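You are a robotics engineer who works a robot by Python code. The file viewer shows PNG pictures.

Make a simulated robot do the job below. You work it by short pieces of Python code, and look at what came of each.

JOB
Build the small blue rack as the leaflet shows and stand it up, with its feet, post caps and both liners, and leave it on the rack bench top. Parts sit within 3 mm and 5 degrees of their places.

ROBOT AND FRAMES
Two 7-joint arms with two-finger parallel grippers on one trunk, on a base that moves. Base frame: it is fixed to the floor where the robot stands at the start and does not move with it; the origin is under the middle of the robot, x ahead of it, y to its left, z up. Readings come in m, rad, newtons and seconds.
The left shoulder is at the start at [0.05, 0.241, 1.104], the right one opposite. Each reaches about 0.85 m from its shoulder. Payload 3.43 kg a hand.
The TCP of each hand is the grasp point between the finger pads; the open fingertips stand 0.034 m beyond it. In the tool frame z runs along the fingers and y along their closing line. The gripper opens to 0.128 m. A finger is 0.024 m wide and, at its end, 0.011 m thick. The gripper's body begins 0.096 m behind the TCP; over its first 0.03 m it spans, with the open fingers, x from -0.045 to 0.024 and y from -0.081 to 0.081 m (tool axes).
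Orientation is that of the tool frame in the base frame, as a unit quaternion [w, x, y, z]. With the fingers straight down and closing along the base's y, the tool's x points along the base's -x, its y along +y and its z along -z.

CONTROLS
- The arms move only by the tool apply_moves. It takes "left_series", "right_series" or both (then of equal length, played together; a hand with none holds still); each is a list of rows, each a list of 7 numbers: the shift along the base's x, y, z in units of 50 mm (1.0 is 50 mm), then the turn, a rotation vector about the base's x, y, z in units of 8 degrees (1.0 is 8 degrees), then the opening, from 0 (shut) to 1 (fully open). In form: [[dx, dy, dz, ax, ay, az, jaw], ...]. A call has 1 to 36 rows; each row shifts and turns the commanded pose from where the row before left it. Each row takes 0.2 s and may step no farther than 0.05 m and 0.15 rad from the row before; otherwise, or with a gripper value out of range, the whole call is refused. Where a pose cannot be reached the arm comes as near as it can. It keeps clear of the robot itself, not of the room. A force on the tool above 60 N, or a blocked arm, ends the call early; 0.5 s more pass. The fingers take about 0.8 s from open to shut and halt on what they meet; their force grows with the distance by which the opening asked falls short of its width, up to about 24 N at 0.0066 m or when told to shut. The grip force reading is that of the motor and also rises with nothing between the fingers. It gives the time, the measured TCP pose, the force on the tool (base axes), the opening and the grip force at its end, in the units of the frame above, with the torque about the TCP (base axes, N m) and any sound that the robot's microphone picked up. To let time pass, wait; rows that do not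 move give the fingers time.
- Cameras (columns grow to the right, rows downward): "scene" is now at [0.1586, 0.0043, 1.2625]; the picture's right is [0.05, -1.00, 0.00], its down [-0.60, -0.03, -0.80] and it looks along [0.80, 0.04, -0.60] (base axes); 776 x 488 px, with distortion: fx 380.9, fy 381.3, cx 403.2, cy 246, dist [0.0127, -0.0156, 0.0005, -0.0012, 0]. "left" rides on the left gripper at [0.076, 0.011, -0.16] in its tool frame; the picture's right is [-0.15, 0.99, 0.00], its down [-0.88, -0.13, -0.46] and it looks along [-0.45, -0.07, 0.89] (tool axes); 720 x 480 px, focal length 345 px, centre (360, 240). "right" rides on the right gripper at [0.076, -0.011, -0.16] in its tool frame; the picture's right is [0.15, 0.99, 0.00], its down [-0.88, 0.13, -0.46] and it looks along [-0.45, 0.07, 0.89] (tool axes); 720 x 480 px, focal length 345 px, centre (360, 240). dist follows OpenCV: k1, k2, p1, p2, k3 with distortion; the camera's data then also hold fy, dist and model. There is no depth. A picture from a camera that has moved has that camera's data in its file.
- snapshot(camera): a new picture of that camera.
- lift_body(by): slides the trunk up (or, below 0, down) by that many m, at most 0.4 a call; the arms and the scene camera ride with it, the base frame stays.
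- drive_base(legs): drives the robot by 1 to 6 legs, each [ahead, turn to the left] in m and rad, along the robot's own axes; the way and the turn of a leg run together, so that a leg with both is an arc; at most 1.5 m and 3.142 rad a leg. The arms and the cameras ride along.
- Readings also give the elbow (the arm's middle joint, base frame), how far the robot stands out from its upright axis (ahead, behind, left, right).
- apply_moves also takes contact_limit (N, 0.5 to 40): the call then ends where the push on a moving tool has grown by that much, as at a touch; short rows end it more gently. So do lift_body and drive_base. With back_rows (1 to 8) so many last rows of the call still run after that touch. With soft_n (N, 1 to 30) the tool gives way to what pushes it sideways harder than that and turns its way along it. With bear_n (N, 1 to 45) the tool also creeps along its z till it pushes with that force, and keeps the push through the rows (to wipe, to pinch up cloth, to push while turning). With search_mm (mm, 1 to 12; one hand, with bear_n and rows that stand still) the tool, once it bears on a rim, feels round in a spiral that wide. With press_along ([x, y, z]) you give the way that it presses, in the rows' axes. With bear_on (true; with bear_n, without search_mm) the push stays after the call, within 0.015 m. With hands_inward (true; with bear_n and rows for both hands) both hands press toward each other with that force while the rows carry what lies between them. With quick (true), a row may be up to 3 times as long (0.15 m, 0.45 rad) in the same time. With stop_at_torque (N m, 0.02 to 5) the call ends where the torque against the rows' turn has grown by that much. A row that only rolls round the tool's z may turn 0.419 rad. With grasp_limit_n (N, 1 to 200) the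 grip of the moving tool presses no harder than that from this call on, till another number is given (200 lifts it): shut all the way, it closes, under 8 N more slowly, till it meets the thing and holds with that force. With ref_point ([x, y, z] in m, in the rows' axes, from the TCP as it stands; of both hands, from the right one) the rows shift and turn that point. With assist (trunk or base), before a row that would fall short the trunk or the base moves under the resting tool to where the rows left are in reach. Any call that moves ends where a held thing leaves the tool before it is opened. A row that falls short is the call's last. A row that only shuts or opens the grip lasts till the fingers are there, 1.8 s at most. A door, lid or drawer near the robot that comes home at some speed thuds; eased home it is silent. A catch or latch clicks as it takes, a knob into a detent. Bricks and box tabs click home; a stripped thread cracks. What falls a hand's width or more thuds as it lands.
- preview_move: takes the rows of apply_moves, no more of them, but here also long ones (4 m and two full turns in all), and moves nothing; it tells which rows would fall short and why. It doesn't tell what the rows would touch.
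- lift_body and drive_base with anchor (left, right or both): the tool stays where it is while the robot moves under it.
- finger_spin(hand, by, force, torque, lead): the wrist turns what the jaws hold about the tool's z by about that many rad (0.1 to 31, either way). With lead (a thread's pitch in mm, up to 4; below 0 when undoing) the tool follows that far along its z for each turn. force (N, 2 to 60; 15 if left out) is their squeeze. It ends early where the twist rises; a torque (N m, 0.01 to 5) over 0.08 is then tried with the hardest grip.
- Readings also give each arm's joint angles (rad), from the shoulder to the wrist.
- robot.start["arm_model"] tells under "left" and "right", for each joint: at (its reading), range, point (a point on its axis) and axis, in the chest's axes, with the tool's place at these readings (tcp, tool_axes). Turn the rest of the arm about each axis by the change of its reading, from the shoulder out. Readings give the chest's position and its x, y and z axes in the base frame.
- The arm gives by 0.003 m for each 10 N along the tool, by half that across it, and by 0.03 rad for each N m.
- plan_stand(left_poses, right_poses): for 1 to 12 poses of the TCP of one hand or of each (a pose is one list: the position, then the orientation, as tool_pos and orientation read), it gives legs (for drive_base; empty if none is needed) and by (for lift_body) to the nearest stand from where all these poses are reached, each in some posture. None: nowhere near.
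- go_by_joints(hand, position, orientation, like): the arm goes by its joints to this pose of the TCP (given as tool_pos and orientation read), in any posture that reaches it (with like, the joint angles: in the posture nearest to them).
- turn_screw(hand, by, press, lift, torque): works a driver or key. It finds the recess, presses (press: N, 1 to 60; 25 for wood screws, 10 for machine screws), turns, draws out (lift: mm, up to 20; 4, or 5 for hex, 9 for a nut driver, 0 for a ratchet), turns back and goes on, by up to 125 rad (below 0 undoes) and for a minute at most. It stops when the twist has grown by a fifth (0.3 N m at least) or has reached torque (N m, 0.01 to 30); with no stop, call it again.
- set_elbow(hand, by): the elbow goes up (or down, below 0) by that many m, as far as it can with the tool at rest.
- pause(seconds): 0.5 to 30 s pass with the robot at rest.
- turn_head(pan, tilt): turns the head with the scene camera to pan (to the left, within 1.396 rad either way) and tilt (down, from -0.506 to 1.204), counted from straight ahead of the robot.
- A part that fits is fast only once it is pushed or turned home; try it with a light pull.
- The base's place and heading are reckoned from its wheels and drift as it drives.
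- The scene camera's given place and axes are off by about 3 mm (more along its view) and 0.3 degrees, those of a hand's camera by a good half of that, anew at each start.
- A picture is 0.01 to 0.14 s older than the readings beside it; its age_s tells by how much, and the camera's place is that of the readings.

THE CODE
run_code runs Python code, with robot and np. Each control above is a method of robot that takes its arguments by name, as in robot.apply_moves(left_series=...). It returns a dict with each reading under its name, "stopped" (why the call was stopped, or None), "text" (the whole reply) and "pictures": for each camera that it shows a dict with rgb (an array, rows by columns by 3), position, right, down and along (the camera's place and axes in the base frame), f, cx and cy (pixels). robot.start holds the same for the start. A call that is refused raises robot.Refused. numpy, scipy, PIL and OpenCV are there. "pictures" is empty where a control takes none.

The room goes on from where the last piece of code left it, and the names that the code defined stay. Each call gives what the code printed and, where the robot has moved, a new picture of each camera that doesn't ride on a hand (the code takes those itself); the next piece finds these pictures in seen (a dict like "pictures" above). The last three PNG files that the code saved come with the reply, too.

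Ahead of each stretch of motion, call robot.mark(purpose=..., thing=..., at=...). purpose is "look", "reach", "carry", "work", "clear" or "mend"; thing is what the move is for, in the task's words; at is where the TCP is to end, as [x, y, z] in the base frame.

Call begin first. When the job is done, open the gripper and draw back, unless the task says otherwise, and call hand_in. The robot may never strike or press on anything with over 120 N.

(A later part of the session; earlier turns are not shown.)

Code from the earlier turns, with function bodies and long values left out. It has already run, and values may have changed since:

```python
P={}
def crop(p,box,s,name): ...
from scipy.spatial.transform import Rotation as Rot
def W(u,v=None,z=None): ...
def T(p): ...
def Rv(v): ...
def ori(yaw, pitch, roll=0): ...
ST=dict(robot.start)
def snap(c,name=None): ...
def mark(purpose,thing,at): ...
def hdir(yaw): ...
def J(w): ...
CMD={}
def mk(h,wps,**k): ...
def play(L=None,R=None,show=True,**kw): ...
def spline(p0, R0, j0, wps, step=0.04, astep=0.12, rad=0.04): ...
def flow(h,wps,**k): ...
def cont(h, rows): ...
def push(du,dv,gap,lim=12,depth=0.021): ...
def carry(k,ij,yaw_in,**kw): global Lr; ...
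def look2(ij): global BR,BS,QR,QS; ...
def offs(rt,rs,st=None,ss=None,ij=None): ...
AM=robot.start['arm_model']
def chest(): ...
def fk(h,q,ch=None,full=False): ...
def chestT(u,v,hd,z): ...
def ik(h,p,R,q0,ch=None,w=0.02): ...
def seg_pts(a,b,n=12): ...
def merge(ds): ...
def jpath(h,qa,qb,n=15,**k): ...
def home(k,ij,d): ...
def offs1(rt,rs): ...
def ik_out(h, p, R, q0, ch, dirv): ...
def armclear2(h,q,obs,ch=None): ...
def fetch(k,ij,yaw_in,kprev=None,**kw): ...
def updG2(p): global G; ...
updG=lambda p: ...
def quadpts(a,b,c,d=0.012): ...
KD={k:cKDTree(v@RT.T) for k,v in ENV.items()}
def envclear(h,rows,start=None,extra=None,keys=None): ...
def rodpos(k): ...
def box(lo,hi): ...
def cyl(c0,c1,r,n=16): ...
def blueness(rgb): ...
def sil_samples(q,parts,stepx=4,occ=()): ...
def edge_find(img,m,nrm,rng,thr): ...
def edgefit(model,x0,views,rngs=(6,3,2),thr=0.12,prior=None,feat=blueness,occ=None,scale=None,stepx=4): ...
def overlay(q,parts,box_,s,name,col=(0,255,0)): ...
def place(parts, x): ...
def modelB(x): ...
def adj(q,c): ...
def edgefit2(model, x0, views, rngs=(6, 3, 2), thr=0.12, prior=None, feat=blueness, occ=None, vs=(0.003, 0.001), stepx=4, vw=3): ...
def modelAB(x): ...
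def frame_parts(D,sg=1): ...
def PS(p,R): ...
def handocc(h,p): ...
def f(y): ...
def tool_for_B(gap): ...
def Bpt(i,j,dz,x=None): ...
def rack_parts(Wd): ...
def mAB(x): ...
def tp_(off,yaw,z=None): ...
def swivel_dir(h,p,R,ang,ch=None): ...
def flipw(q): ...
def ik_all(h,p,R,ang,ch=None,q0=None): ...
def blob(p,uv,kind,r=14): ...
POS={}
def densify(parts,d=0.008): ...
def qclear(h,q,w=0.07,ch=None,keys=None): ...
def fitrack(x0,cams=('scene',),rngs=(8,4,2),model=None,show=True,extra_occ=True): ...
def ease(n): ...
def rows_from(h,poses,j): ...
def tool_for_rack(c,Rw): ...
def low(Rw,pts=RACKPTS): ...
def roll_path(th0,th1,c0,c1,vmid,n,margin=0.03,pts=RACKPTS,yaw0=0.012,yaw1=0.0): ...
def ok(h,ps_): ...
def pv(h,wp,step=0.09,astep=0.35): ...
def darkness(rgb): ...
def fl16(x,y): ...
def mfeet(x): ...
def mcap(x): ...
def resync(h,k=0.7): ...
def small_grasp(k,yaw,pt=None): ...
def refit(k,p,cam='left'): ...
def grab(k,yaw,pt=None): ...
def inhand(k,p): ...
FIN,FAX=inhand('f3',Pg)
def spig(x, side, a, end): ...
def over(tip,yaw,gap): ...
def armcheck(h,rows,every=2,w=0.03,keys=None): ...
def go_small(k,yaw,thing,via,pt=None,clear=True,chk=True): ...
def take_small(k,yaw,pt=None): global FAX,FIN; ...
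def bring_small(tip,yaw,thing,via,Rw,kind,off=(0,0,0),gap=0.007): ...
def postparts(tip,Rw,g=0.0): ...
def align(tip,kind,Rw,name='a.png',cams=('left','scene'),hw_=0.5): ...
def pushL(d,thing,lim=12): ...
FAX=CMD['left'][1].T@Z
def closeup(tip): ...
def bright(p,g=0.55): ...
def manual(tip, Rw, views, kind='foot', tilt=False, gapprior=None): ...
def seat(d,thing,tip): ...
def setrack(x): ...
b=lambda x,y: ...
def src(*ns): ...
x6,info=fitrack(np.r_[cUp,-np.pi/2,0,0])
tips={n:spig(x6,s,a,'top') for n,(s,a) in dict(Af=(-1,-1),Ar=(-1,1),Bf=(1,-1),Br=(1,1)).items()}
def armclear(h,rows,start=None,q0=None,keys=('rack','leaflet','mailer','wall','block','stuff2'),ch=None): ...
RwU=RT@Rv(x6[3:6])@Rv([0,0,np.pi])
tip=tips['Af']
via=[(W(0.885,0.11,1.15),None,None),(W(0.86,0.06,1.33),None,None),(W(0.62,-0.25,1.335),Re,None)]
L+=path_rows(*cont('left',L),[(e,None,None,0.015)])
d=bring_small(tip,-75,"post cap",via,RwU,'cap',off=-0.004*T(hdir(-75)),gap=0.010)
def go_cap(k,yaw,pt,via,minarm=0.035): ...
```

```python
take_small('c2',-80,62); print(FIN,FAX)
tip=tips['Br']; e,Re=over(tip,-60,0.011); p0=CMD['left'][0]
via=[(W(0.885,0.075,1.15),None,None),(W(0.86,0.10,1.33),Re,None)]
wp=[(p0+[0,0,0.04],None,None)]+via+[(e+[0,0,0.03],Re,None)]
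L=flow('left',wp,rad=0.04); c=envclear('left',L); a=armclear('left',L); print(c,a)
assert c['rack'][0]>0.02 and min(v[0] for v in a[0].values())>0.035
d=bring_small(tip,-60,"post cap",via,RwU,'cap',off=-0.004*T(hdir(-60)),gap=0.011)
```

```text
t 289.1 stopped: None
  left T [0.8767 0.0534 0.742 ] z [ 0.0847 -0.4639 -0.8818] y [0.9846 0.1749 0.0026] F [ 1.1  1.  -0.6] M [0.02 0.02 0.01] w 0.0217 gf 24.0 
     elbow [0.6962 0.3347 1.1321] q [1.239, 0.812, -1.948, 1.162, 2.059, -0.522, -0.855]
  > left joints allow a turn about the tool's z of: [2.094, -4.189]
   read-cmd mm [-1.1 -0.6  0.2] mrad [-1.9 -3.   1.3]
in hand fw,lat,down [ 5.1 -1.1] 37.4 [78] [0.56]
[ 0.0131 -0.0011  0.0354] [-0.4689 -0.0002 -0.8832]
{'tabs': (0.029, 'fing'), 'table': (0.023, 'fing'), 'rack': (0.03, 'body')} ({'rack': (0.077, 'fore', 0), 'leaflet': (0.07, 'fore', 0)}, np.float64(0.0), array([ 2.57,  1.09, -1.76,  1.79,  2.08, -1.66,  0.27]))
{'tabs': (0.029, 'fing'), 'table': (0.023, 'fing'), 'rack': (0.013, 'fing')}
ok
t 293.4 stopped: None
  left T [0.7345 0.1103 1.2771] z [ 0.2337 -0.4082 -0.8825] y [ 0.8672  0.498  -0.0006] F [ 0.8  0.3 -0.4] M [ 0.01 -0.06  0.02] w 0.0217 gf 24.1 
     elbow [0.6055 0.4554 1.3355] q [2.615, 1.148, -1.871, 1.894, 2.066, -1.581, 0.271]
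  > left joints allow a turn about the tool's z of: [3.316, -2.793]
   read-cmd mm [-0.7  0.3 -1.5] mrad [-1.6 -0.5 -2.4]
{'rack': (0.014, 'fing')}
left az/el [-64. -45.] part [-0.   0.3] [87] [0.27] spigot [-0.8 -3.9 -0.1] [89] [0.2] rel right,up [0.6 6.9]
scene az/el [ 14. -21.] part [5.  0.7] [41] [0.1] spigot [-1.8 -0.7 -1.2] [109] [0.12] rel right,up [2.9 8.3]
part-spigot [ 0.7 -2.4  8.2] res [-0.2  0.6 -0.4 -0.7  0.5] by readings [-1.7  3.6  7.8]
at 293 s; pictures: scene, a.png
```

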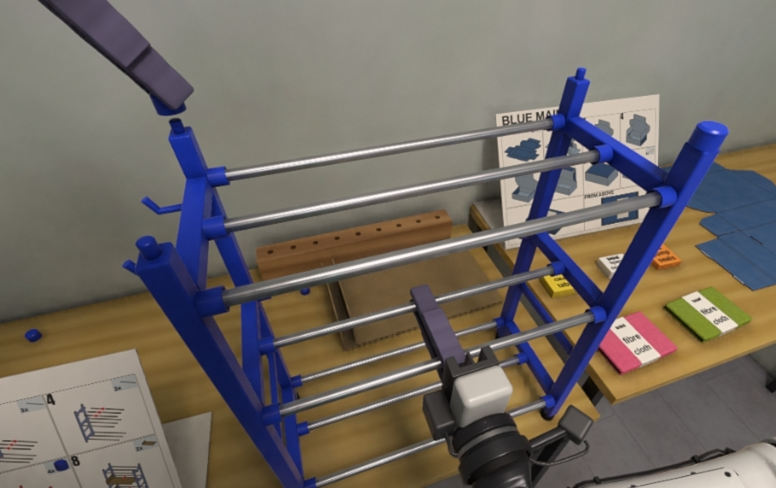

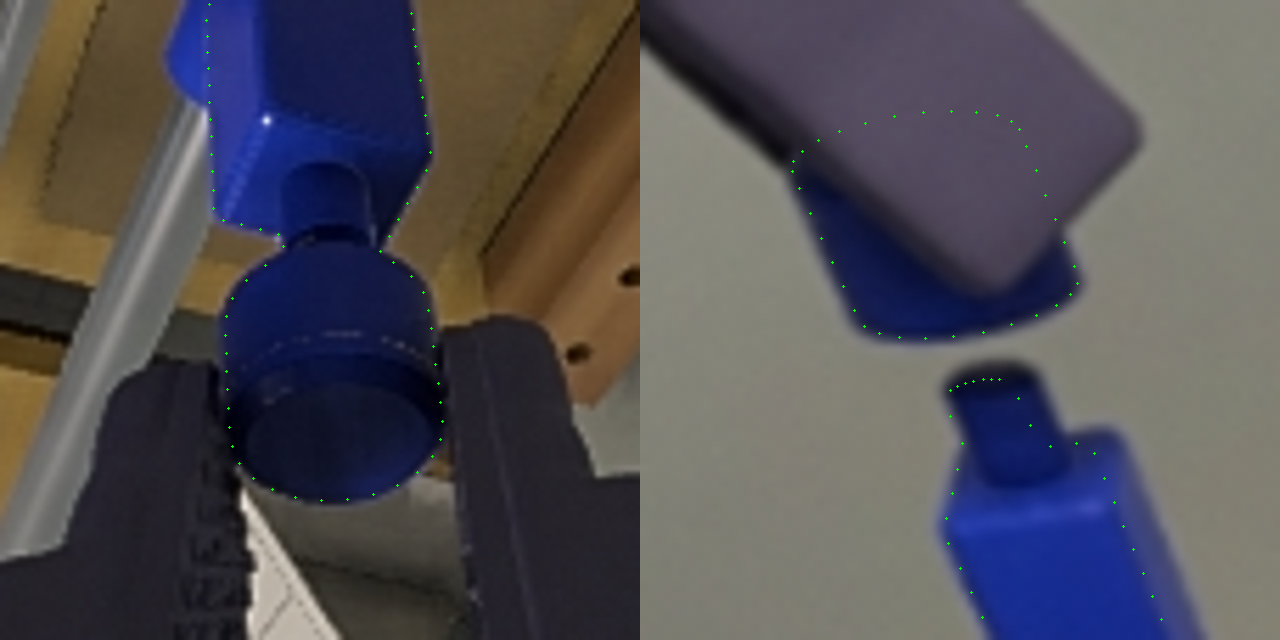

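```python
r=seat(np.array([0.1,-1.6,8.0]),"post cap",tip)
```

```text
t 296.6 stopped: stopped in row 4 (left hand): it sank and bears again, or is held from two sides; the commanded pose is now the measured one
  left T [0.7355 0.1117 1.2587] z [ 0.2394 -0.4162 -0.8772] y [ 0.8667  0.4989 -0.0001] F [0.3 0.3 0.8] M [0.02 0.03 0.01] w 0.0217 gf 24.1 
     elbow [0.6084 0.4638 1.3235] q [2.585, 1.197, -1.866, 1.955, 2.03, -1.548, 0.281]
  > left joints allow a turn about the tool's z of: [3.316, -2.793]
  > the left tool went since the first touch: [0.0, 0.0002, -0.0002]
  > heard: snap
  > stopped in row 4 (left hand): it sank and bears again, or is held from two sides; the commanded pose is now the measured one
   read-cmd mm [0. 0. 0.] mrad [0. 0. 0.]
went on by mm 10.4
at 297 s; pictures: scene, a.png
```

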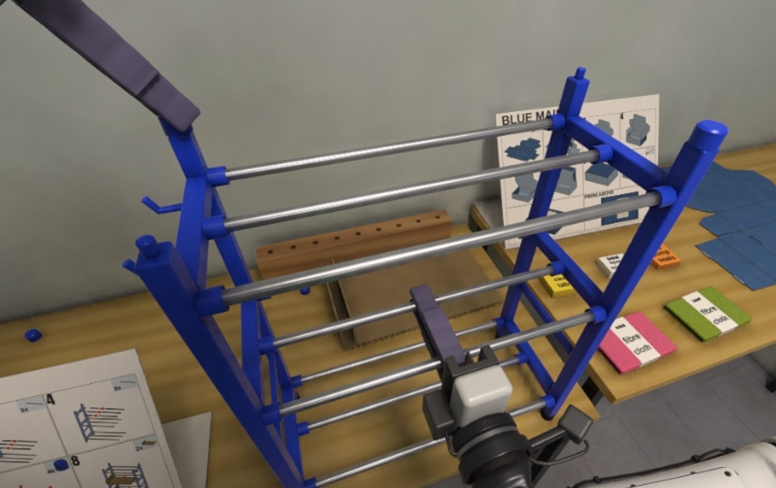

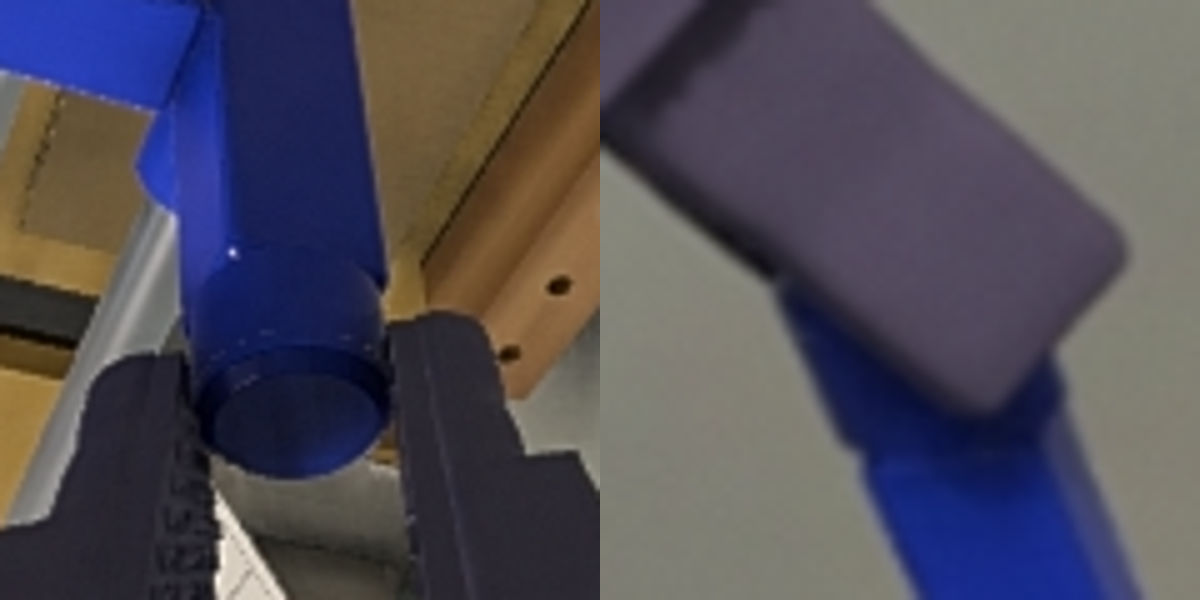

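```python
go_cap('c3',-25,56,[(W(0.84,0.12,1.31),None,None),(W(0.975,0.09,1.20),'R',None),(W(0.985,0.07,1.0),None,None)],minarm=0.03)
```

```text
{'rack': (0.027, 'fing'), 'wall': (0.072, 'fing'), 'block': (0.01, 'fing'), 'tabs': (0.016, 'fing'), 'table': (0.023, 'fing')} ({'rack': (0.044, 'fore', 21), 'leaflet': (0.077, 'fore', 21)}, np.float64(0.0), array([ 1.38,  0.62, -2.22,  1.07,  1.1 , -0.39,  1.1 ]))
ok
t 302.9 stopped: None
  left T [0.9814 0.0554 0.7597] z [ 0.5071 -0.2343 -0.8295] y [0.4224 0.9064 0.0022] F [-0.3 -0.3  0.1] M [ 0.05 -0.04  0.  ] w 0.0373 gf 0.0 
     elbow [0.7081 0.2846 1.144 ] q [1.326, 0.648, -2.105, 1.065, 1.059, -0.435, 1.049]
  > left joints allow a turn about the tool's z of: [4.363, -3.665]
   read-cmd mm [-0.3 -0.8 -0.7] mrad [ 2.3 -0.2  0.3]
{'wall': (0.075, 'fing'), 'block': (0.011, 'fing'), 'tabs': (0.016, 'fing'), 'rack': (0.046, 'wrist'), 'leaflet': (0.073, 'fore')}
c3 shift mm [-1.6 -1.7] [52] [0.27]
at 303 s; pictures: scene, b.png
```

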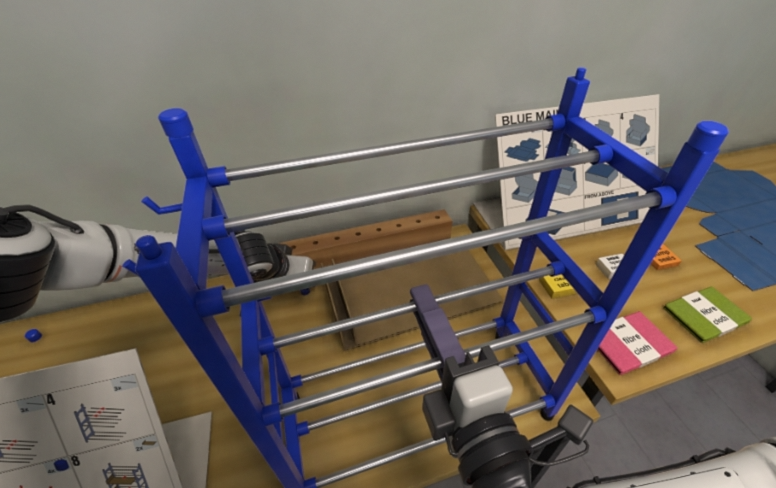

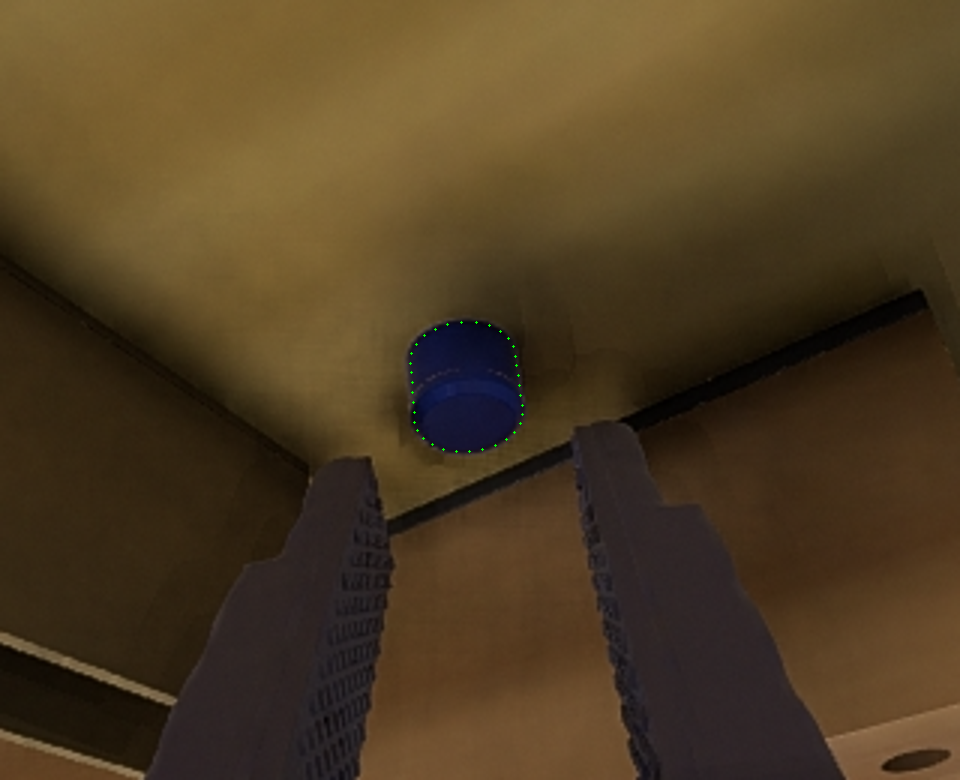

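```python
PF=56
P['c3view']=snap('left')
take_small('c3',-25,56); print(FIN,FAX)
tip=tips['Ar']; e,Re=over(tip,-70,0.012); p0=CMD['left'][0]
via=[(W(0.982,0.07,1.0),None,None),(W(0.965,0.07,1.20),ori(-35,56),None),(W(0.88,-0.05,1.335),ori(-55,56),None),(W(0.765,-0.26,1.335),Re,None)]
wp=[(p0+[0,0,0.04],None,None)]+via+[(e+[0,0,0.03],Re,None)]
L=flow('left',wp,rad=0.04); c=envclear('left',L); a=armclear('left',L); print(c,a)
assert c['rack'][0]>0.02 and min(v[0] for v in a[0].values())>0.035
d=bring_small(tip,-70,"post cap",via,RwU,'cap',off=-0.005*T(hdir(-70)),gap=0.012)
```

```text
t 304.9 stopped: None
  left T [0.9811 0.0555 0.7406] z [ 0.5071 -0.2343 -0.8295] y [0.4224 0.9064 0.0022] F [ 0.1 -0.2  0.7] M [-0.02 -0.01  0.01] w 0.022 gf 23.7 
     elbow [0.7024 0.2783 1.1297] q [1.276, 0.616, -2.094, 1.0, 1.063, -0.401, 1.04]
  > left joints allow a turn about the tool's z of: [4.363, -3.84]
   read-cmd mm [ 0.8  0.5 -0.3] mrad [ 2.3 -0.2  0.3]
in hand fw,lat,down [ 7.9 -1. ] 35.2 [77] [0.44]
[ 0.013  -0.0011  0.0336] [-0.5576  0.0024 -0.8301]
{'block': (0.017, 'fing'), 'tabs': (0.027, 'fing'), 'table': (0.022, 'fing'), 'rack': (0.042, 'fing')} ({'rack': (0.046, 'fore', 0), 'leaflet': (0.082, 'fore', 0)}, np.float64(0.0), array([ 2.13, -0.16, -1.61,  0.52,  1.95, -1.39,  0.04]))
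{'block': (0.017, 'fing'), 'tabs': (0.027, 'fing'), 'table': (0.023, 'fing'), 'rack': (0.012, 'fing')}
ok
t 310.5 stopped: None
  left T [ 0.7362 -0.302   1.2761] z [ 0.2007 -0.5222 -0.8289] y [0.939  0.3438 0.0108] F [-0.4 -0.4  0.7] M [ 0.01 -0.    0.02] w 0.022 gf 23.9 
     elbow [0.6161 0.0974 1.3695] q [2.108, -0.044, -1.649, 0.778, 1.929, -1.293, 0.161]
  > left joints allow a turn about the tool's z of: [3.142, -2.967]
   read-cmd mm [-0.9  0.9 -0.3] mrad [ 0.8 -8.7  1.9]
{'rack': (0.013, 'fing')}
left az/el [-73. -40.] part [0.  0.3] [95] [0.24] spigot [ 1.6 -1.3  0. ] [126] [0.24] rel right,up [-0.7  6.7]
scene az/el [-42. -16.] part [ 1.3 -0.9] [34] [0.13] spigot [-0.2 -1.1 -0.5] [100] [0.11] rel right,up [0.7 8.1]
part-spigot [ 0.8 -1.1  8. ] res [ 0.3  0.3 -0.3 -0.1 -0.3] by readings [-1.9  2.8  9.3]
at 310 s; pictures: scene, a.png
```

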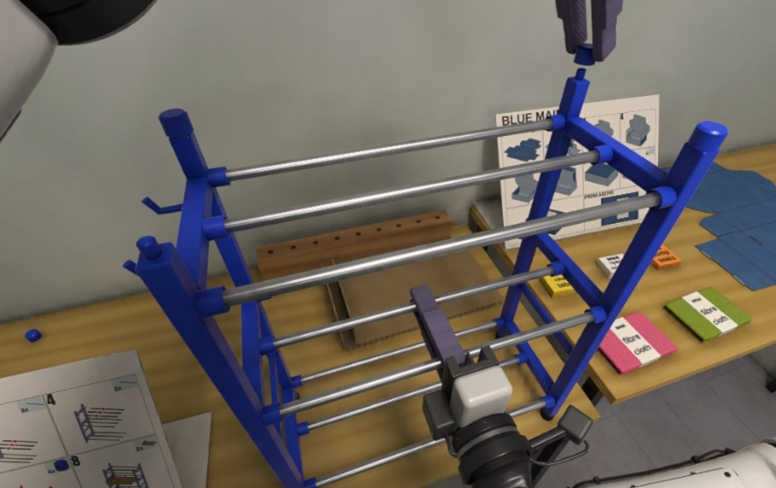

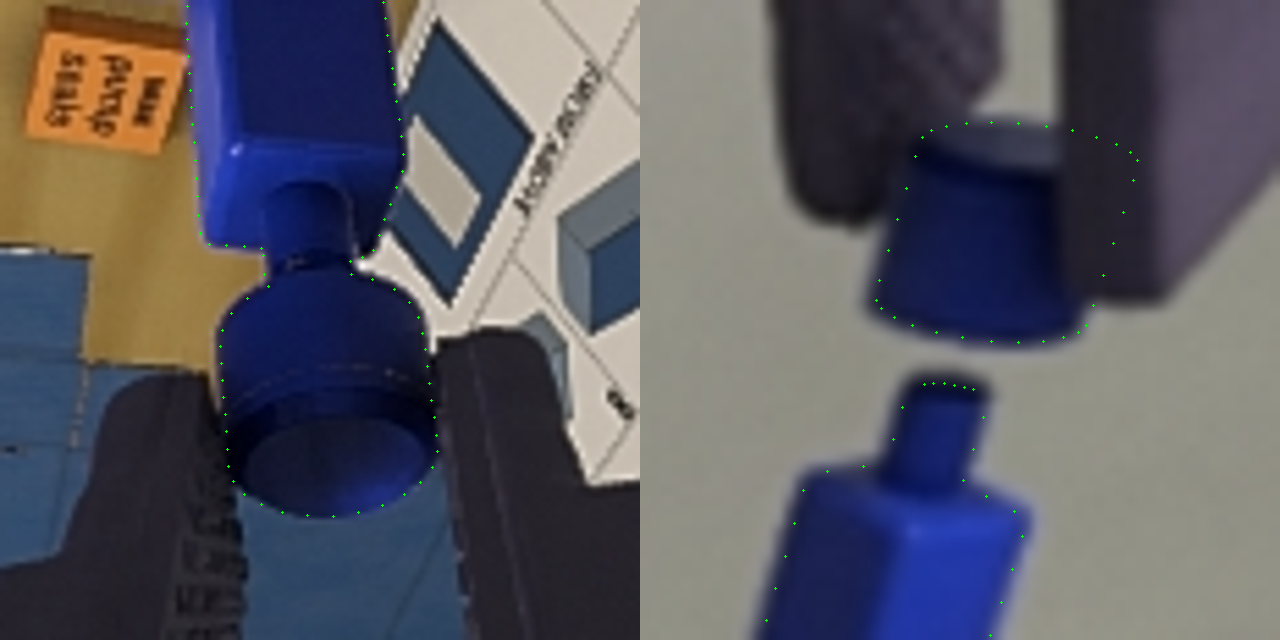

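```python
r=seat(np.array([0.9,-0.6,8.0]),"post cap",tip)
```

```text
t 313.6 stopped: stopped in row 4 (left hand): it sank and bears again, or is held from two sides; the commanded pose is now the measured one
  left T [ 0.7349 -0.3012  1.2565] z [ 0.2004 -0.5418 -0.8163] y [0.9389 0.3443 0.002 ] F [-1.3  0.4  1.2] M [-0.03 -0.05 -0.01] w 0.022 gf 23.5 
     elbow [0.6333 0.1099 1.3626] q [2.082, 0.016, -1.651, 0.906, 1.885, -1.225, 0.229]
  > left joints allow a turn about the tool's z of: [3.142, -2.793]
  > the left tool went since the first touch: [0.0, 0.001, -0.0003]
  > heard: snap
  > stopped in row 4 (left hand): it sank and bears again, or is held from two sides; the commanded pose is now the measured one
   read-cmd mm [0. 0. 0.] mrad [0. 0. 0.]
went on by mm 11.6
at 314 s; pictures: scene, a.png
```

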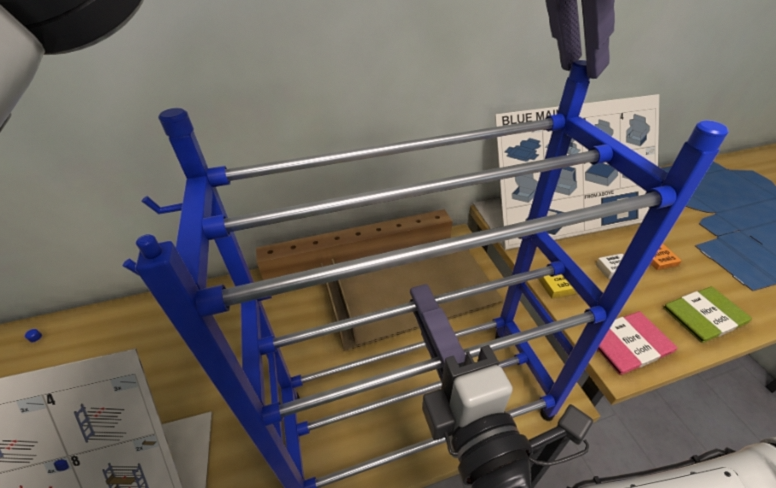

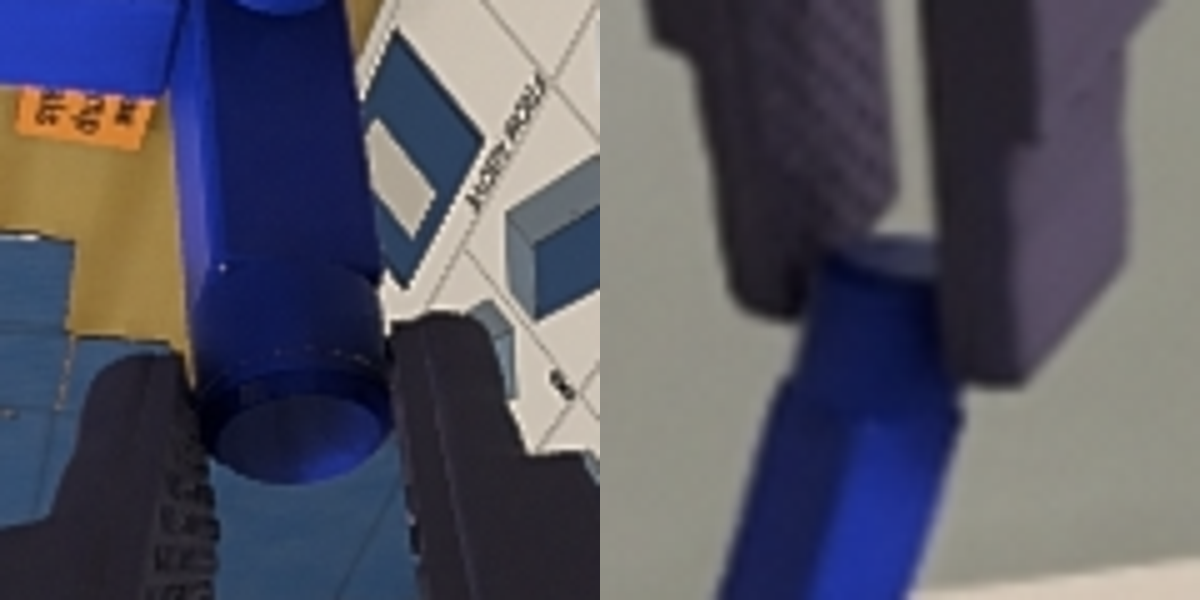

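```python
print(r['text'])
print({k:v for k,v in ST.items() if not k.startswith(('left','right','text'))})
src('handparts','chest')
print(np.array(AM['right']['range']).round(2), np.array(AM['left']['range']).round(2), np.array(AM['right']['point']).round(3))
p=snap('scene'); print(T(p['position']))
```

```text
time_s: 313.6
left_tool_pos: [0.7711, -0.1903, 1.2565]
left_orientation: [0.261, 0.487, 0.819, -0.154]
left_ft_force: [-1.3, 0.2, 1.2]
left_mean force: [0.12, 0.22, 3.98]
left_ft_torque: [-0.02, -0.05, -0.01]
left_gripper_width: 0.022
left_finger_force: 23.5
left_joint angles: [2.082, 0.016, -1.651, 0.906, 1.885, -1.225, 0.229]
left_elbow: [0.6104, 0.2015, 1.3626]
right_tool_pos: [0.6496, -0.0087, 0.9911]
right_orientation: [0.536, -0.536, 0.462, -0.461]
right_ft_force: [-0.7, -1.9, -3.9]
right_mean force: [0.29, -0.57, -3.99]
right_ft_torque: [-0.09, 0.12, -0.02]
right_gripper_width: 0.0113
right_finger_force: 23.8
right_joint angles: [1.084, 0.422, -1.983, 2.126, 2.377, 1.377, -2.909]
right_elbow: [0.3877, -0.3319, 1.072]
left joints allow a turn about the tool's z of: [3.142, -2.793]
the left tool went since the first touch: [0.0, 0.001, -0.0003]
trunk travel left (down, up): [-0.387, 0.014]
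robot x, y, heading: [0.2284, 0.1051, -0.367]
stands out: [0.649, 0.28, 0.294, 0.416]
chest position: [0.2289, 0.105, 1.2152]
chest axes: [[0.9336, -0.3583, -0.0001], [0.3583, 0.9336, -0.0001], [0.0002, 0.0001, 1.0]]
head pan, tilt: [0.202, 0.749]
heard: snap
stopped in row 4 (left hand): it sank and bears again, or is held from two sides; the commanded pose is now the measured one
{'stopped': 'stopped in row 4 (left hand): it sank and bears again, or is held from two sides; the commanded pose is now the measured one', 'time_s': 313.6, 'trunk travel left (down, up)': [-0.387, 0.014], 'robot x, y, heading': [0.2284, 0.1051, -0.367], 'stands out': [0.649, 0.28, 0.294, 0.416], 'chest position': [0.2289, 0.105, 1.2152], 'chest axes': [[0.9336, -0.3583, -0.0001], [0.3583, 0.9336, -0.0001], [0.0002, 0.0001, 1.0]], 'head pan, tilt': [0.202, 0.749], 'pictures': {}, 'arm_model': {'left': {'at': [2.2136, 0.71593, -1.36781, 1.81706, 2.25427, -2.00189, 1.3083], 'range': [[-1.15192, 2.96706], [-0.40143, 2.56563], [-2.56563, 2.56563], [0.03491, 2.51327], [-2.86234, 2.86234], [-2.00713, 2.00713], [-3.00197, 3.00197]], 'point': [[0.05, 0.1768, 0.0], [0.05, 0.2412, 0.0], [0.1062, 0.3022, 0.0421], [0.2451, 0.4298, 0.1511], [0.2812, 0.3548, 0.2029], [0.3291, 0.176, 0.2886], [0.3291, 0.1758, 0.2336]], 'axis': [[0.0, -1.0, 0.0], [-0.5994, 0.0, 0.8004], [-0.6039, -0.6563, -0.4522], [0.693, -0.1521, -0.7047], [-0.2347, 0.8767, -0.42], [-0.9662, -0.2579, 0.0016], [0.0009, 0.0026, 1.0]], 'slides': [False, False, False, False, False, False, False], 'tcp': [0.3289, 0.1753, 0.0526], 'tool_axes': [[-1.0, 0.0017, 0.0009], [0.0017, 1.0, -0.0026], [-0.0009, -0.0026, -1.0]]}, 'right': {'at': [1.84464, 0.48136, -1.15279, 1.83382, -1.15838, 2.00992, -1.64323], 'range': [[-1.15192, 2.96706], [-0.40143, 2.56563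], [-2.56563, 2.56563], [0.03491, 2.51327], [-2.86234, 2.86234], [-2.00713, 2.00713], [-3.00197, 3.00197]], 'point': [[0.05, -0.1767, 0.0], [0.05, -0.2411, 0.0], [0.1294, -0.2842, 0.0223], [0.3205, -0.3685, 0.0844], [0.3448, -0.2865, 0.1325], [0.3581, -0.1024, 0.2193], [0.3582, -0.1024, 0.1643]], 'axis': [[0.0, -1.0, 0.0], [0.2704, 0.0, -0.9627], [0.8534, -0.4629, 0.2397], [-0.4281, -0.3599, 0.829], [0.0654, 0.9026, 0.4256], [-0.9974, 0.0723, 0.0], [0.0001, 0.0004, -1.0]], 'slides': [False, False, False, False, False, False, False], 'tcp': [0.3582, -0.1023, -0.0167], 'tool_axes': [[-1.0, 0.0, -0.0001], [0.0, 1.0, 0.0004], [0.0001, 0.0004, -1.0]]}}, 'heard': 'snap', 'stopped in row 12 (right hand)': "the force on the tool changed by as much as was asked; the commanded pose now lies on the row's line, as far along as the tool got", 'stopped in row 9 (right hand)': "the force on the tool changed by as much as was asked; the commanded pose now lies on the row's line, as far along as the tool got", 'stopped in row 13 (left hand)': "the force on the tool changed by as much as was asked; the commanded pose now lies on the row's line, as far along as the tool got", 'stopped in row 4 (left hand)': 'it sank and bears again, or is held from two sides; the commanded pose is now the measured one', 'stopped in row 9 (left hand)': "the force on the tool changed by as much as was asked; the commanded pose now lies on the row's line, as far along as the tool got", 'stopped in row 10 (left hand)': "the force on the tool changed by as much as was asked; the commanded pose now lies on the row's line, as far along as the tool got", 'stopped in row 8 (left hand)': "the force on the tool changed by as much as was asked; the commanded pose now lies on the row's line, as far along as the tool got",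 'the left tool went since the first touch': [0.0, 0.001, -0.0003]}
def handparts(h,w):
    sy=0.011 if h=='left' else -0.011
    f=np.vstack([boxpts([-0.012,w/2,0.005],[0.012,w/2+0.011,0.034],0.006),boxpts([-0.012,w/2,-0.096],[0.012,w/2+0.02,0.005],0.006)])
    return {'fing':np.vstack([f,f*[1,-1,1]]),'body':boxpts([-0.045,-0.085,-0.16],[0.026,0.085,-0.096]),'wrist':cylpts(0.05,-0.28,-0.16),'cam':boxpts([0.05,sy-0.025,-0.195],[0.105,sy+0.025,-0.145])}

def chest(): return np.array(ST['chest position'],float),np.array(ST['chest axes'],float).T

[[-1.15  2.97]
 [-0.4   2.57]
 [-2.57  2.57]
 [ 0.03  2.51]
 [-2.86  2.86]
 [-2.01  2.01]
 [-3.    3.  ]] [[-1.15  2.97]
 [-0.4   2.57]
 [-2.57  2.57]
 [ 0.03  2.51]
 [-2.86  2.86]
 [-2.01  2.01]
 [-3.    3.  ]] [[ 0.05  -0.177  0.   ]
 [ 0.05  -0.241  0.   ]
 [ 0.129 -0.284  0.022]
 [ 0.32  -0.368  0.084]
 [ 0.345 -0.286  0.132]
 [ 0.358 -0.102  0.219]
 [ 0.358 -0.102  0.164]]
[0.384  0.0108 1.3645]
at 314 s; pictures: none, as the robot has not moved
```

```python
print(robot.start['stands out'], list(P.keys()))
for k,p in P.items():
    try: print(k,T(p['position']).round(2),T(p['along']).round(2),p['st'].get('robot x, y, heading'),p['st'].get('stands out'))
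    except Exception as e: print(k,e)
pr=snap('right'); crop(bright(pr),(0,0,720,480),1.5,'a.png'); print(T(pr['position']),T(pr['along']))
crop(bright(robot.start['pictures']['scene']),(0,0,776,488),1.5,'b.png')
```

```text
[0.403, 0.28, 0.495, 0.435] ['scene', 'left', 'right', 's1', 'leaf', 's2', 'left3', 'right3', 'scene3', 'right4', 'scene4', 'right5', 'right6', 'scene6', 'left6', 'left7', 'left8', 'scene8', 'right9', 'scene9', 'scene10', 'scene11', 'left12', 'scene12', 'right12', 'left13', 'left14', 'left15', 'scene15', 'scene16', 'left16', 'right16', 'scene17', 'left17', 'right17', 'right18', 'scene18', 'left18', 'right19', 'scene19', 'right20', 'right21', 'left20', 'c3view']
scene 'st'
left 'st'
right 'st'
s1 'st'
leaf [0.42 0.46 0.98] [ 0.96 -0.07 -0.28] [-0.0, -0.0017, -0.003] [0.562, 0.28, 0.607, 0.434]
s2 [0.15 0.03 1.26] [ 0.69  0.34 -0.64] [-0.0, -0.0017, -0.003] [0.562, 0.28, 0.607, 0.434]
left3 [0.71 0.41 1.21] [ 0.67 -0.06 -0.74] [0.2994, 0.0796, 0.15] [0.539, 0.28, 0.556, 0.434]
right3 [ 0.59 -0.08  1.25] [ 0.45  0.07 -0.89] [0.2994, 0.0796, 0.15] [0.539, 0.28, 0.556, 0.434]
scene3 [0.46 0.03 1.24] [ 0.66 -0.06 -0.75] [0.2994, 0.0796, 0.15] [0.539, 0.28, 0.556, 0.434]
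right4 [ 0.83 -0.01  0.87] [ 0.89  0.44 -0.15] [0.2994, 0.0796, 0.15] [0.716, 0.28, 0.555, 0.357]
scene4 [0.46 0.03 1.24] [ 0.66 -0.06 -0.75] [0.2994, 0.0796, 0.15] [0.716, 0.28, 0.555, 0.357]
right5 [0.9  0.02 0.87] [ 0.89  0.43 -0.14] [0.2994, 0.0796, 0.15] [0.787, 0.28, 0.555, 0.293]
right6 [ 0.64 -0.03  0.93] [ 0.65  0.74 -0.14] [0.2994, 0.0796, 0.15] [0.539, 0.28, 0.555, 0.425]
scene6 [0.46 0.03 1.24] [ 0.66 -0.06 -0.75] [0.2994, 0.0796, 0.15] [0.539, 0.28, 0.555, 0.425]
left6 [0.71 0.41 1.21] [ 0.67 -0.06 -0.74] [0.2994, 0.0796, 0.15] [0.539, 0.28, 0.555, 0.425]
left7 [0.71 0.41 1.21] [ 0.67 -0.06 -0.74] [0.2994, 0.0796, 0.15] [0.539, 0.28, 0.555, 0.423]
left8 [0.71 0.41 1.2 ] [ 0.67 -0.06 -0.74] [0.2994, 0.0796, 0.15] [0.538, 0.28, 0.555, 0.424]
scene8 [0.46 0.03 1.24] [ 0.66 -0.06 -0.75] [0.2994, 0.0796, 0.15] [0.538, 0.28, 0.555, 0.424]
right9 [ 0.9  -0.03  0.88] [ 0.87  0.42 -0.26] [0.2994, 0.0796, 0.15] [0.784, 0.28, 0.556, 0.306]
scene9 [0.46 0.03 1.24] [ 0.66 -0.06 -0.75] [0.2994, 0.0796, 0.15] [0.784, 0.28, 0.556, 0.306]
scene10 [0.46 0.03 1.24] [ 0.66 -0.06 -0.75] [0.2994, 0.0796, 0.15] [0.539, 0.28, 0.555, 0.452]
scene11 [0.46 0.03 1.24] [ 0.66 -0.06 -0.75] [0.2994, 0.0796, 0.15] [0.539, 0.28, 0.554, 0.606]
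left12 [0.71 0.41 1.2 ] [ 0.67 -0.06 -0.74] [0.2994, 0.0796, 0.15] [0.539, 0.28, 0.574, 0.695]
scene12 [0.46 0.03 1.36] [ 0.66 -0.06 -0.75] [0.2994, 0.0796, 0.15] [0.539, 0.28, 0.574, 0.695]
right12 [ 0.48 -0.57  1.11] [0.5  0.83 0.22] [0.2994, 0.0796, 0.15] [0.539, 0.28, 0.574, 0.695]
left13 [0.82 0.37 0.97] [ 0.45 -0.07 -0.89] [0.2994, 0.0796, 0.15] [0.637, 0.28, 0.448, 0.695]
left14 [0.82 0.37 0.91] [ 0.45 -0.07 -0.89] [0.2994, 0.0796, 0.15] [0.638, 0.28, 0.405, 0.695]
left15 [0.66 0.25 1.36] [ 0.45 -0.07 -0.89] [0.2994, 0.0796, 0.15] [0.474, 0.28, 0.497, 0.695]
scene15 [0.46 0.03 1.36] [ 0.66 -0.06 -0.75] [0.2994, 0.0796, 0.15] [0.474, 0.28, 0.497, 0.695]
scene16 [0.38 0.01 1.36] [ 0.63 -0.2  -0.75] [0.2284, 0.1051, -0.367] [0.474, 0.28, 0.497, 0.695]
left16 [0.65 0.08 1.36] [ 0.36 -0.28 -0.89] [0.2284, 0.1051, -0.367] [0.474, 0.28, 0.497, 0.695]
right16 [ 0.09 -0.54  1.11] [0.85 0.48 0.22] [0.2284, 0.1051, -0.367] [0.474, 0.28, 0.497, 0.695]
scene17 [0.38 0.01 1.36] [ 0.63 -0.2  -0.75] [0.2284, 0.1051, -0.367] [0.52, 0.28, 0.362, 0.603]
left17 [ 0.59 -0.11  1.33] [ 0.45 -0.06 -0.89] [0.2284, 0.1051, -0.367] [0.52, 0.28, 0.362, 0.603]
right17 [ 0.3  -0.37  1.1 ] [0.87 0.43 0.26] [0.2284, 0.1051, -0.367] [0.52, 0.28, 0.362, 0.603]
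right18 [ 0.3  -0.37  1.1 ] [0.87 0.43 0.26] [0.2284, 0.1051, -0.367] [0.521, 0.28, 0.369, 0.603]
scene18 [0.38 0.01 1.36] [ 0.63 -0.2  -0.75] [0.2284, 0.1051, -0.367] [0.521, 0.28, 0.369, 0.603]
left18 [ 0.6  -0.11  1.31] [ 0.45 -0.06 -0.89] [0.2284, 0.1051, -0.367] [0.521, 0.28, 0.369, 0.603]
right19 [ 0.34 -0.25  0.85] [0.81 0.37 0.45] [0.2284, 0.1051, -0.367] [0.566, 0.28, 0.644, 0.585]
scene19 [0.38 0.01 1.35] [ 0.63 -0.2  -0.75] [0.2284, 0.1051, -0.367] [0.566, 0.28, 0.644, 0.585]
right20 [ 0.5  -0.13  0.85] [0.89 0.08 0.45] [0.2284, 0.1051, -0.367] [0.566, 0.28, 0.644, 0.43]
right21 [ 0.5  -0.13  0.85] [0.89 0.08 0.45] [0.2284, 0.1051, -0.367] [0.566, 0.28, 0.644, 0.43]
left20 [0.84 0.34 0.92] [ 0.87 -0.03 -0.49] [0.2284, 0.1051, -0.367] [0.566, 0.28, 0.644, 0.369]
c3view [0.85 0.13 0.85] [ 0.76 -0.43 -0.49] [0.2284, 0.1051, -0.367] [0.682, 0.28, 0.484, 0.416]
[ 0.4833 -0.1786  1.0038] [ 0.8905  0.4503 -0.0654]
at 314 s; pictures: a.png, b.png
```

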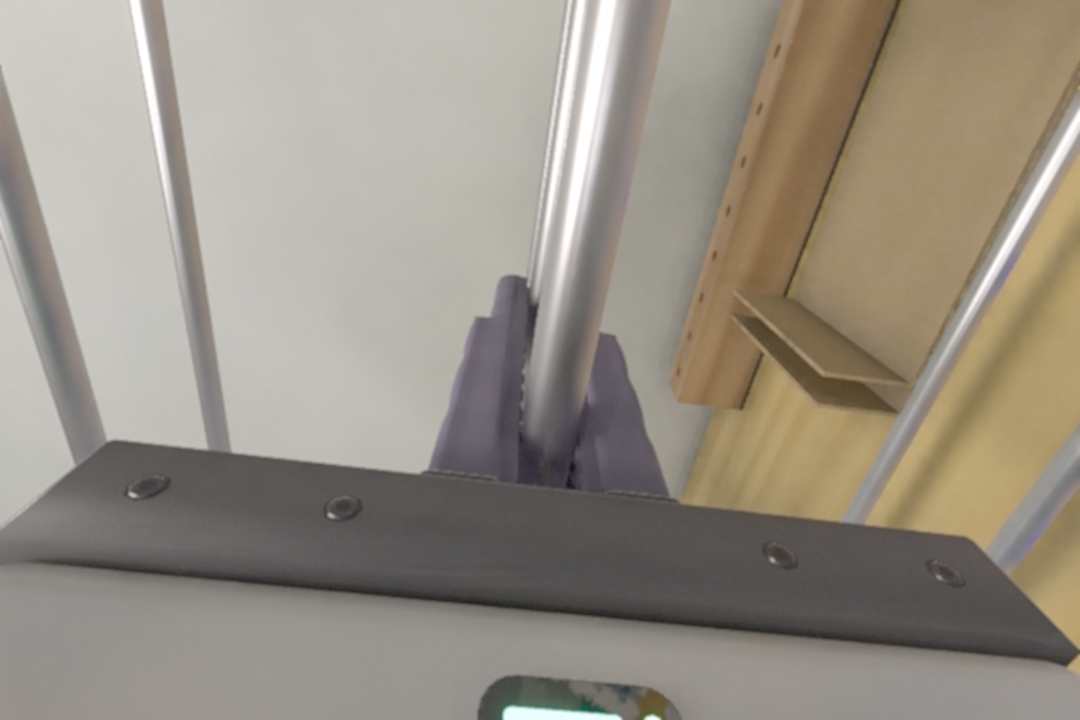

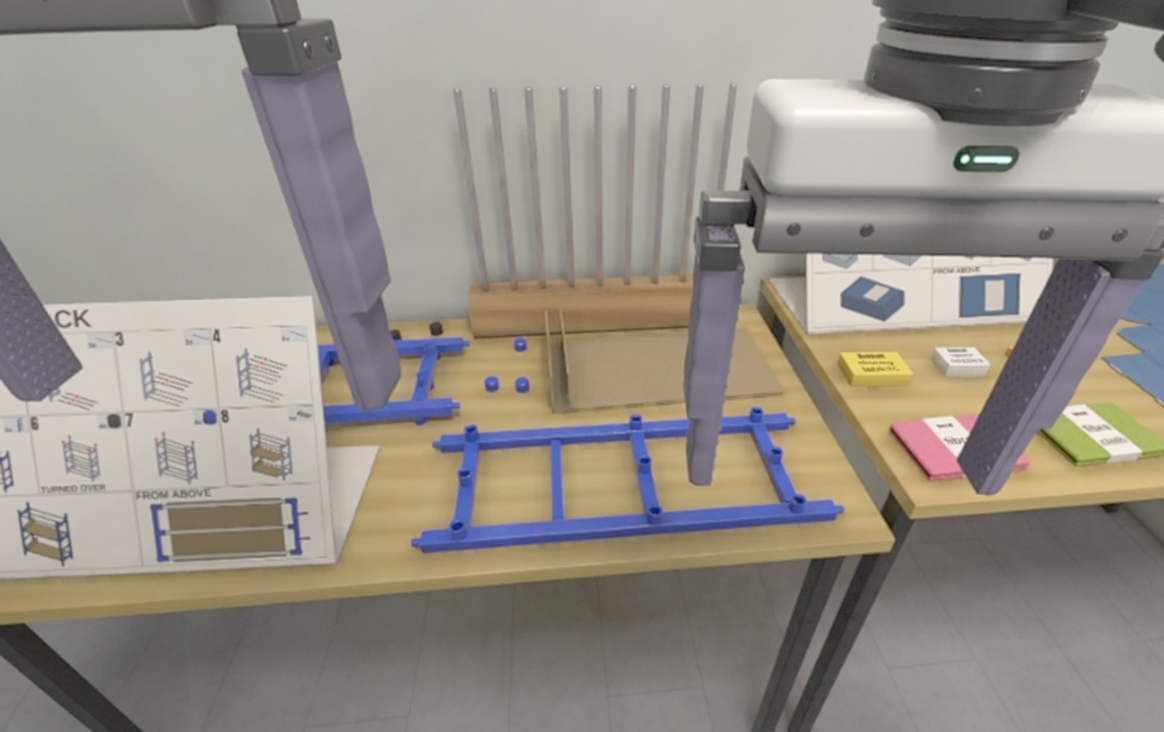

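```python
def rackx(u,v,yawdeg,z=0.9935): return np.r_[u,v,z,Rot.from_matrix(Rv([0,0,np.radians(yawdeg)])@Rv([-np.pi/2,0,0])).as_rotvec()]
xP2=rackx(0.775,0.135,-90); setrack(xP2)
print({n:T(spig(xP2,s,a,'top')).round(3) for n,(s,a) in dict(Af=(-1,-1),Ar=(-1,1),Bf=(1,-1),Br=(1,1)).items()})
def capTCP(base,yaw,pt):
    a=np.radians(pt); return base+[0,0,0.002+0.034*np.sin(a)+0.012*np.cos(a)]-(0.034*np.cos(a)-0.012*np.sin(a)+0.002)*hdir(yaw),ori(yaw,pt)
def armonly(h,q,ch,keys):
    pts=fk(h,q,ch,full=True)[2]; best=(0.2,'')
    for n,(Xw,rad) in dict(fore=(seg_pts(pts[3],pts[5],20),0.04),elbow=(pts[3:4],0.06),upper=(seg_pts(pts[1],pts[3],15),0.06)).items():
        for k in keys:
            d=KD[k].query(Xw,distance_upper_bound=0.3)[0].min()-rad
            if d<best[0]: best=(round(float(d),3),n+'/'+k)
    return best
qL=np.array([1.4,0.8,-2.0,1.2,1.5,-0.5,0.3])
for (u,v,hd,z) in((0.31,0.10,0,1.15),(0.33,0.13,0,1.12),(0.33,0.15,10,1.12),(0.35,0.15,0,1.15),(0.35,0.12,0,1.10),(0.33,0.12,-10,1.15),(0.33,0.2,0,1.15)):
    ch=chestT(u,v,hd,z); print((u,v,hd,z))
    for yaw,pt in((20,50),(30,45),(30,55),(15,40)):
        g,Rf=capTCP(POS['c4'],yaw,pt)
        q,e1,e2=ik_out('left',g,Rf,qL,ch,swivel_dir('left',g,Rf,30,ch))
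        s=f"   c4 {yaw},{pt} e{e1:.3f} q4 {q[3]:.2f} {armonly('left',q,ch,('rack','leaflet'))} {qclear('left',q,0.038,ch,keys=('leaflet','wall'))}"
        g,Rf=capTCP(spig(xP2,1,-1,'top')-[0,0,0.011],-25,pt)
        q,e1,e2=ik_out('left',g,Rf,q,ch,swivel_dir('left',g,Rf,20,ch))
        print(s,f"| seat e{e1:.3f} q{q.round(1)} {armonly('left',q,ch,('rack','leaflet'))}")
setrack(x6)
```

```text
{'Af': array([0.566, 0.217, 1.228]), 'Ar': array([0.566, 0.053, 1.228]), 'Bf': array([0.983, 0.217, 1.228]), 'Br': array([0.983, 0.053, 1.228])}
(0.31, 0.1, 0, 1.15)
   c4 20,50 e0.000 q4 0.46 (-0.009, 'fore/leaflet') {'wall': (0.032, 'fing'), 'leaflet': (-0.006, 'fore')} | seat e0.000 q[ 2.3  0.4 -1.9  1.   2.1 -1.2  0.2] (0.124, 'upper/rack')
   c4 30,45 e0.000 q4 0.58 (-0.015, 'fore/leaflet') {'wall': (0.03, 'fing'), 'leaflet': (-0.012, 'fore')} | seat e0.000 q[ 2.3  0.4 -2.   1.2  2.  -1.   0.3] (0.136, 'upper/rack')
   c4 30,55 e0.005 q4 0.20 (-0.002, 'fore/leaflet') {'wall': (0.032, 'fing'), 'leaflet': (0.001, 'fore')} | seat e0.000 q[ 2.3  0.3 -1.9  0.8  2.1 -1.3  0.1] (0.107, 'upper/rack')
   c4 15,40 e0.000 q4 0.71 (-0.033, 'fore/leaflet') {'wall': (0.037, 'fing'), 'leaflet': (-0.03, 'fore')} | seat e0.000 q[ 2.3  0.5 -2.   1.3  1.9 -0.9  0.3] (0.145, 'upper/rack')
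(0.33, 0.13, 0, 1.12)
   c4 20,50 e0.000 q4 0.91 (-0.0, 'fore/leaflet') {'wall': (0.032, 'fing'), 'leaflet': (0.003, 'fore')} | seat e0.000 q[ 2.3  0.3 -1.9  1.   2.1 -1.2  0.2] (0.133, 'upper/rack')
   c4 30,45 e0.000 q4 0.97 (-0.008, 'fore/leaflet') {'wall': (0.03, 'fing'), 'leaflet': (-0.005, 'fore')} | seat e0.000 q[ 2.4  0.4 -1.9  1.1  2.  -1.1  0.3] (0.146, 'upper/rack')
   c4 30,55 e0.000 q4 0.75 (0.016, 'fore/leaflet') {'wall': (0.027, 'fing'), 'leaflet': (0.019, 'fore')} | seat e0.000 q[ 2.3  0.2 -1.9  0.8  2.1 -1.4  0.1] (0.115, 'upper/rack')
   c4 15,40 e0.000 q4 1.06 (-0.033, 'fore/leaflet') {'wall': (0.037, 'fing'), 'leaflet': (-0.03, 'fore')} | seat e0.000 q[ 2.4  0.5 -2.   1.3  1.9 -1.   0.4] (0.155, 'upper/rack')
(0.33, 0.15, 10, 1.12)
   c4 20,50 e0.000 q4 0.56 (-0.015, 'fore/leaflet') {'wall': (0.032, 'fing'), 'leaflet': (-0.012, 'fore')} | seat e0.000 q[ 2.3 -0.1 -1.9  0.6  2.2 -1.3  0. ] (0.122, 'upper/rack')
   c4 30,45 e0.000 q4 0.64 (-0.023, 'fore/leaflet') {'wall': (0.03, 'fing'), 'leaflet': (-0.02, 'fore')} | seat e0.000 q[ 2.3  0.1 -1.9  0.8  2.2 -1.1  0.2] (0.151, 'upper/rack')
   c4 30,55 e0.003 q4 0.21 (-0.011, 'fore/leaflet') {'wall': (0.03, 'fing'), 'leaflet': (-0.008, 'fore')} | seat e0.004 q[ 2.2 -0.2 -1.9  0.2  2.3 -1.4 -0.1] (0.076, 'upper/rack')
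   c4 15,40 e0.000 q4 0.81 (-0.035, 'fore/leaflet') {'wall': (0.037, 'fing'), 'leaflet': (-0.032, 'fore')} | seat e0.000 q[ 2.3  0.2 -1.9  1.   2.1 -0.9  0.3] (0.169, 'upper/rack')
(0.35, 0.15, 0, 1.15)
   c4 20,50 e0.000 q4 1.01 (0.011, 'fore/leaflet') {'wall': (0.032, 'fing'), 'leaflet': (0.014, 'fore')} | seat e0.000 q[ 2.4  0.4 -1.9  1.2  2.  -1.1  0.4] (0.152, 'upper/rack')
   c4 30,45 e0.000 q4 1.04 (0.002, 'fore/leaflet') {'wall': (0.03, 'fing'), 'leaflet': (0.005, 'fore')} | seat e0.000 q[ 2.4  0.4 -1.9  1.3  1.9 -1.   0.5] (0.159, 'upper/rack')
   c4 30,55 e0.000 q4 0.87 (0.029, 'fore/leaflet') {'wall': (0.027, 'fing'), 'leaflet': (0.032, 'fore')} | seat e0.000 q[ 2.3  0.3 -1.9  1.   2.1 -1.3  0.3] (0.142, 'upper/rack')
   c4 15,40 e0.000 q4 1.13 (-0.025, 'fore/leaflet') {'wall': (0.037, 'fing'), 'leaflet': (-0.022, 'fore')} | seat e0.000 q[ 2.4  0.5 -2.   1.5  1.8 -0.9  0.6] (0.164, 'upper/rack')
(0.35, 0.12, 0, 1.1)
   c4 20,50 e0.000 q4 1.08 (0.002, 'fore/leaflet') {'wall': (0.032, 'fing'), 'leaflet': (0.005, 'fore')} | seat e0.000 q[ 2.4  0.3 -1.9  1.   2.1 -1.2  0.2] (0.124, 'upper/rack')
   c4 30,45 e0.000 q4 1.14 (-0.006, 'fore/leaflet') {'wall': (0.03, 'fing'), 'leaflet': (-0.003, 'fore')} | seat e0.000 q[ 2.4  0.4 -2.   1.2  2.1 -1.1  0.3] (0.135, 'upper/rack')
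   c4 30,55 e0.000 q4 0.95 (0.019, 'fore/leaflet') {'wall': (0.027, 'fing'), 'leaflet': (0.022, 'fore')} | seat e0.000 q[ 2.4  0.2 -1.9  0.8  2.2 -1.4  0.1] (0.109, 'upper/rack')
   c4 15,40 e0.000 q4 1.21 (-0.031, 'fore/leaflet') {'wall': (0.037, 'fing'), 'leaflet': (-0.028, 'fore')} | seat e0.000 q[ 2.5  0.5 -2.   1.3  2.  -1.   0.4] (0.141, 'upper/rack')
(0.33, 0.12, -10, 1.15)
   c4 20,50 e0.000 q4 1.05 (0.019, 'fore/leaflet') {'wall': (0.032, 'fing'), 'leaflet': (0.022, 'fore')} | seat e0.000 q[ 2.4  0.6 -2.   1.3  1.9 -1.2  0.4] (0.118, 'upper/rack')
   c4 30,45 e0.000 q4 1.10 (0.011, 'fore/leaflet') {'wall': (0.03, 'fing'), 'leaflet': (0.014, 'fore')} | seat e0.000 q[ 2.5  0.7 -2.   1.5  1.9 -1.1  0.5] (0.121, 'upper/rack')
   c4 30,55 e0.000 q4 0.94 (0.037, 'fore/leaflet') {'wall': (0.027, 'fing'), 'leaflet': (0.04, 'fore')} | seat e0.000 q[ 2.4  0.6 -2.   1.2  2.  -1.3  0.3] (0.112, 'upper/rack')
   c4 15,40 e0.000 q4 1.15 (-0.017, 'fore/leaflet') {'wall': (0.037, 'fing'), 'leaflet': (-0.014, 'fore')} | seat e0.000 q[ 2.5  0.8 -2.1  1.6  1.8 -1.   0.5] (0.123, 'upper/rack')
(0.33, 0.2, 0, 1.15)
   c4 20,50 e0.000 q4 0.95 (0.007, 'fore/leaflet') {'wall': (0.032, 'fing'), 'leaflet': (0.01, 'fore')} | seat e0.000 q[ 2.3  0.2 -1.9  1.   2.  -1.2  0.4] (0.182, 'upper/rack')
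   c4 30,45 e0.000 q4 0.97 (-0.001, 'fore/leaflet') {'wall': (0.03, 'fing'), 'leaflet': (0.002, 'fore')} | seat e0.000 q[ 2.3  0.3 -1.9  1.2  1.9 -1.   0.5] (0.194, 'upper/rack')
   c4 30,55 e0.000 q4 0.79 (0.024, 'fore/leaflet') {'wall': (0.027, 'fing'), 'leaflet': (0.027, 'fore')} | seat e0.000 q[ 2.3  0.1 -1.9  0.8  2.1 -1.3  0.3] (0.165, 'upper/rack')
   c4 15,40 e0.000 q4 1.09 (-0.026, 'fore/leaflet') {'wall': (0.037, 'fing'), 'leaflet': (-0.023, 'fore')} | seat e0.000 q[ 2.3  0.3 -1.9  1.3  1.8 -0.9  0.6] (0.2, '')
at 314 s; pictures: none, as the robot has not moved
```

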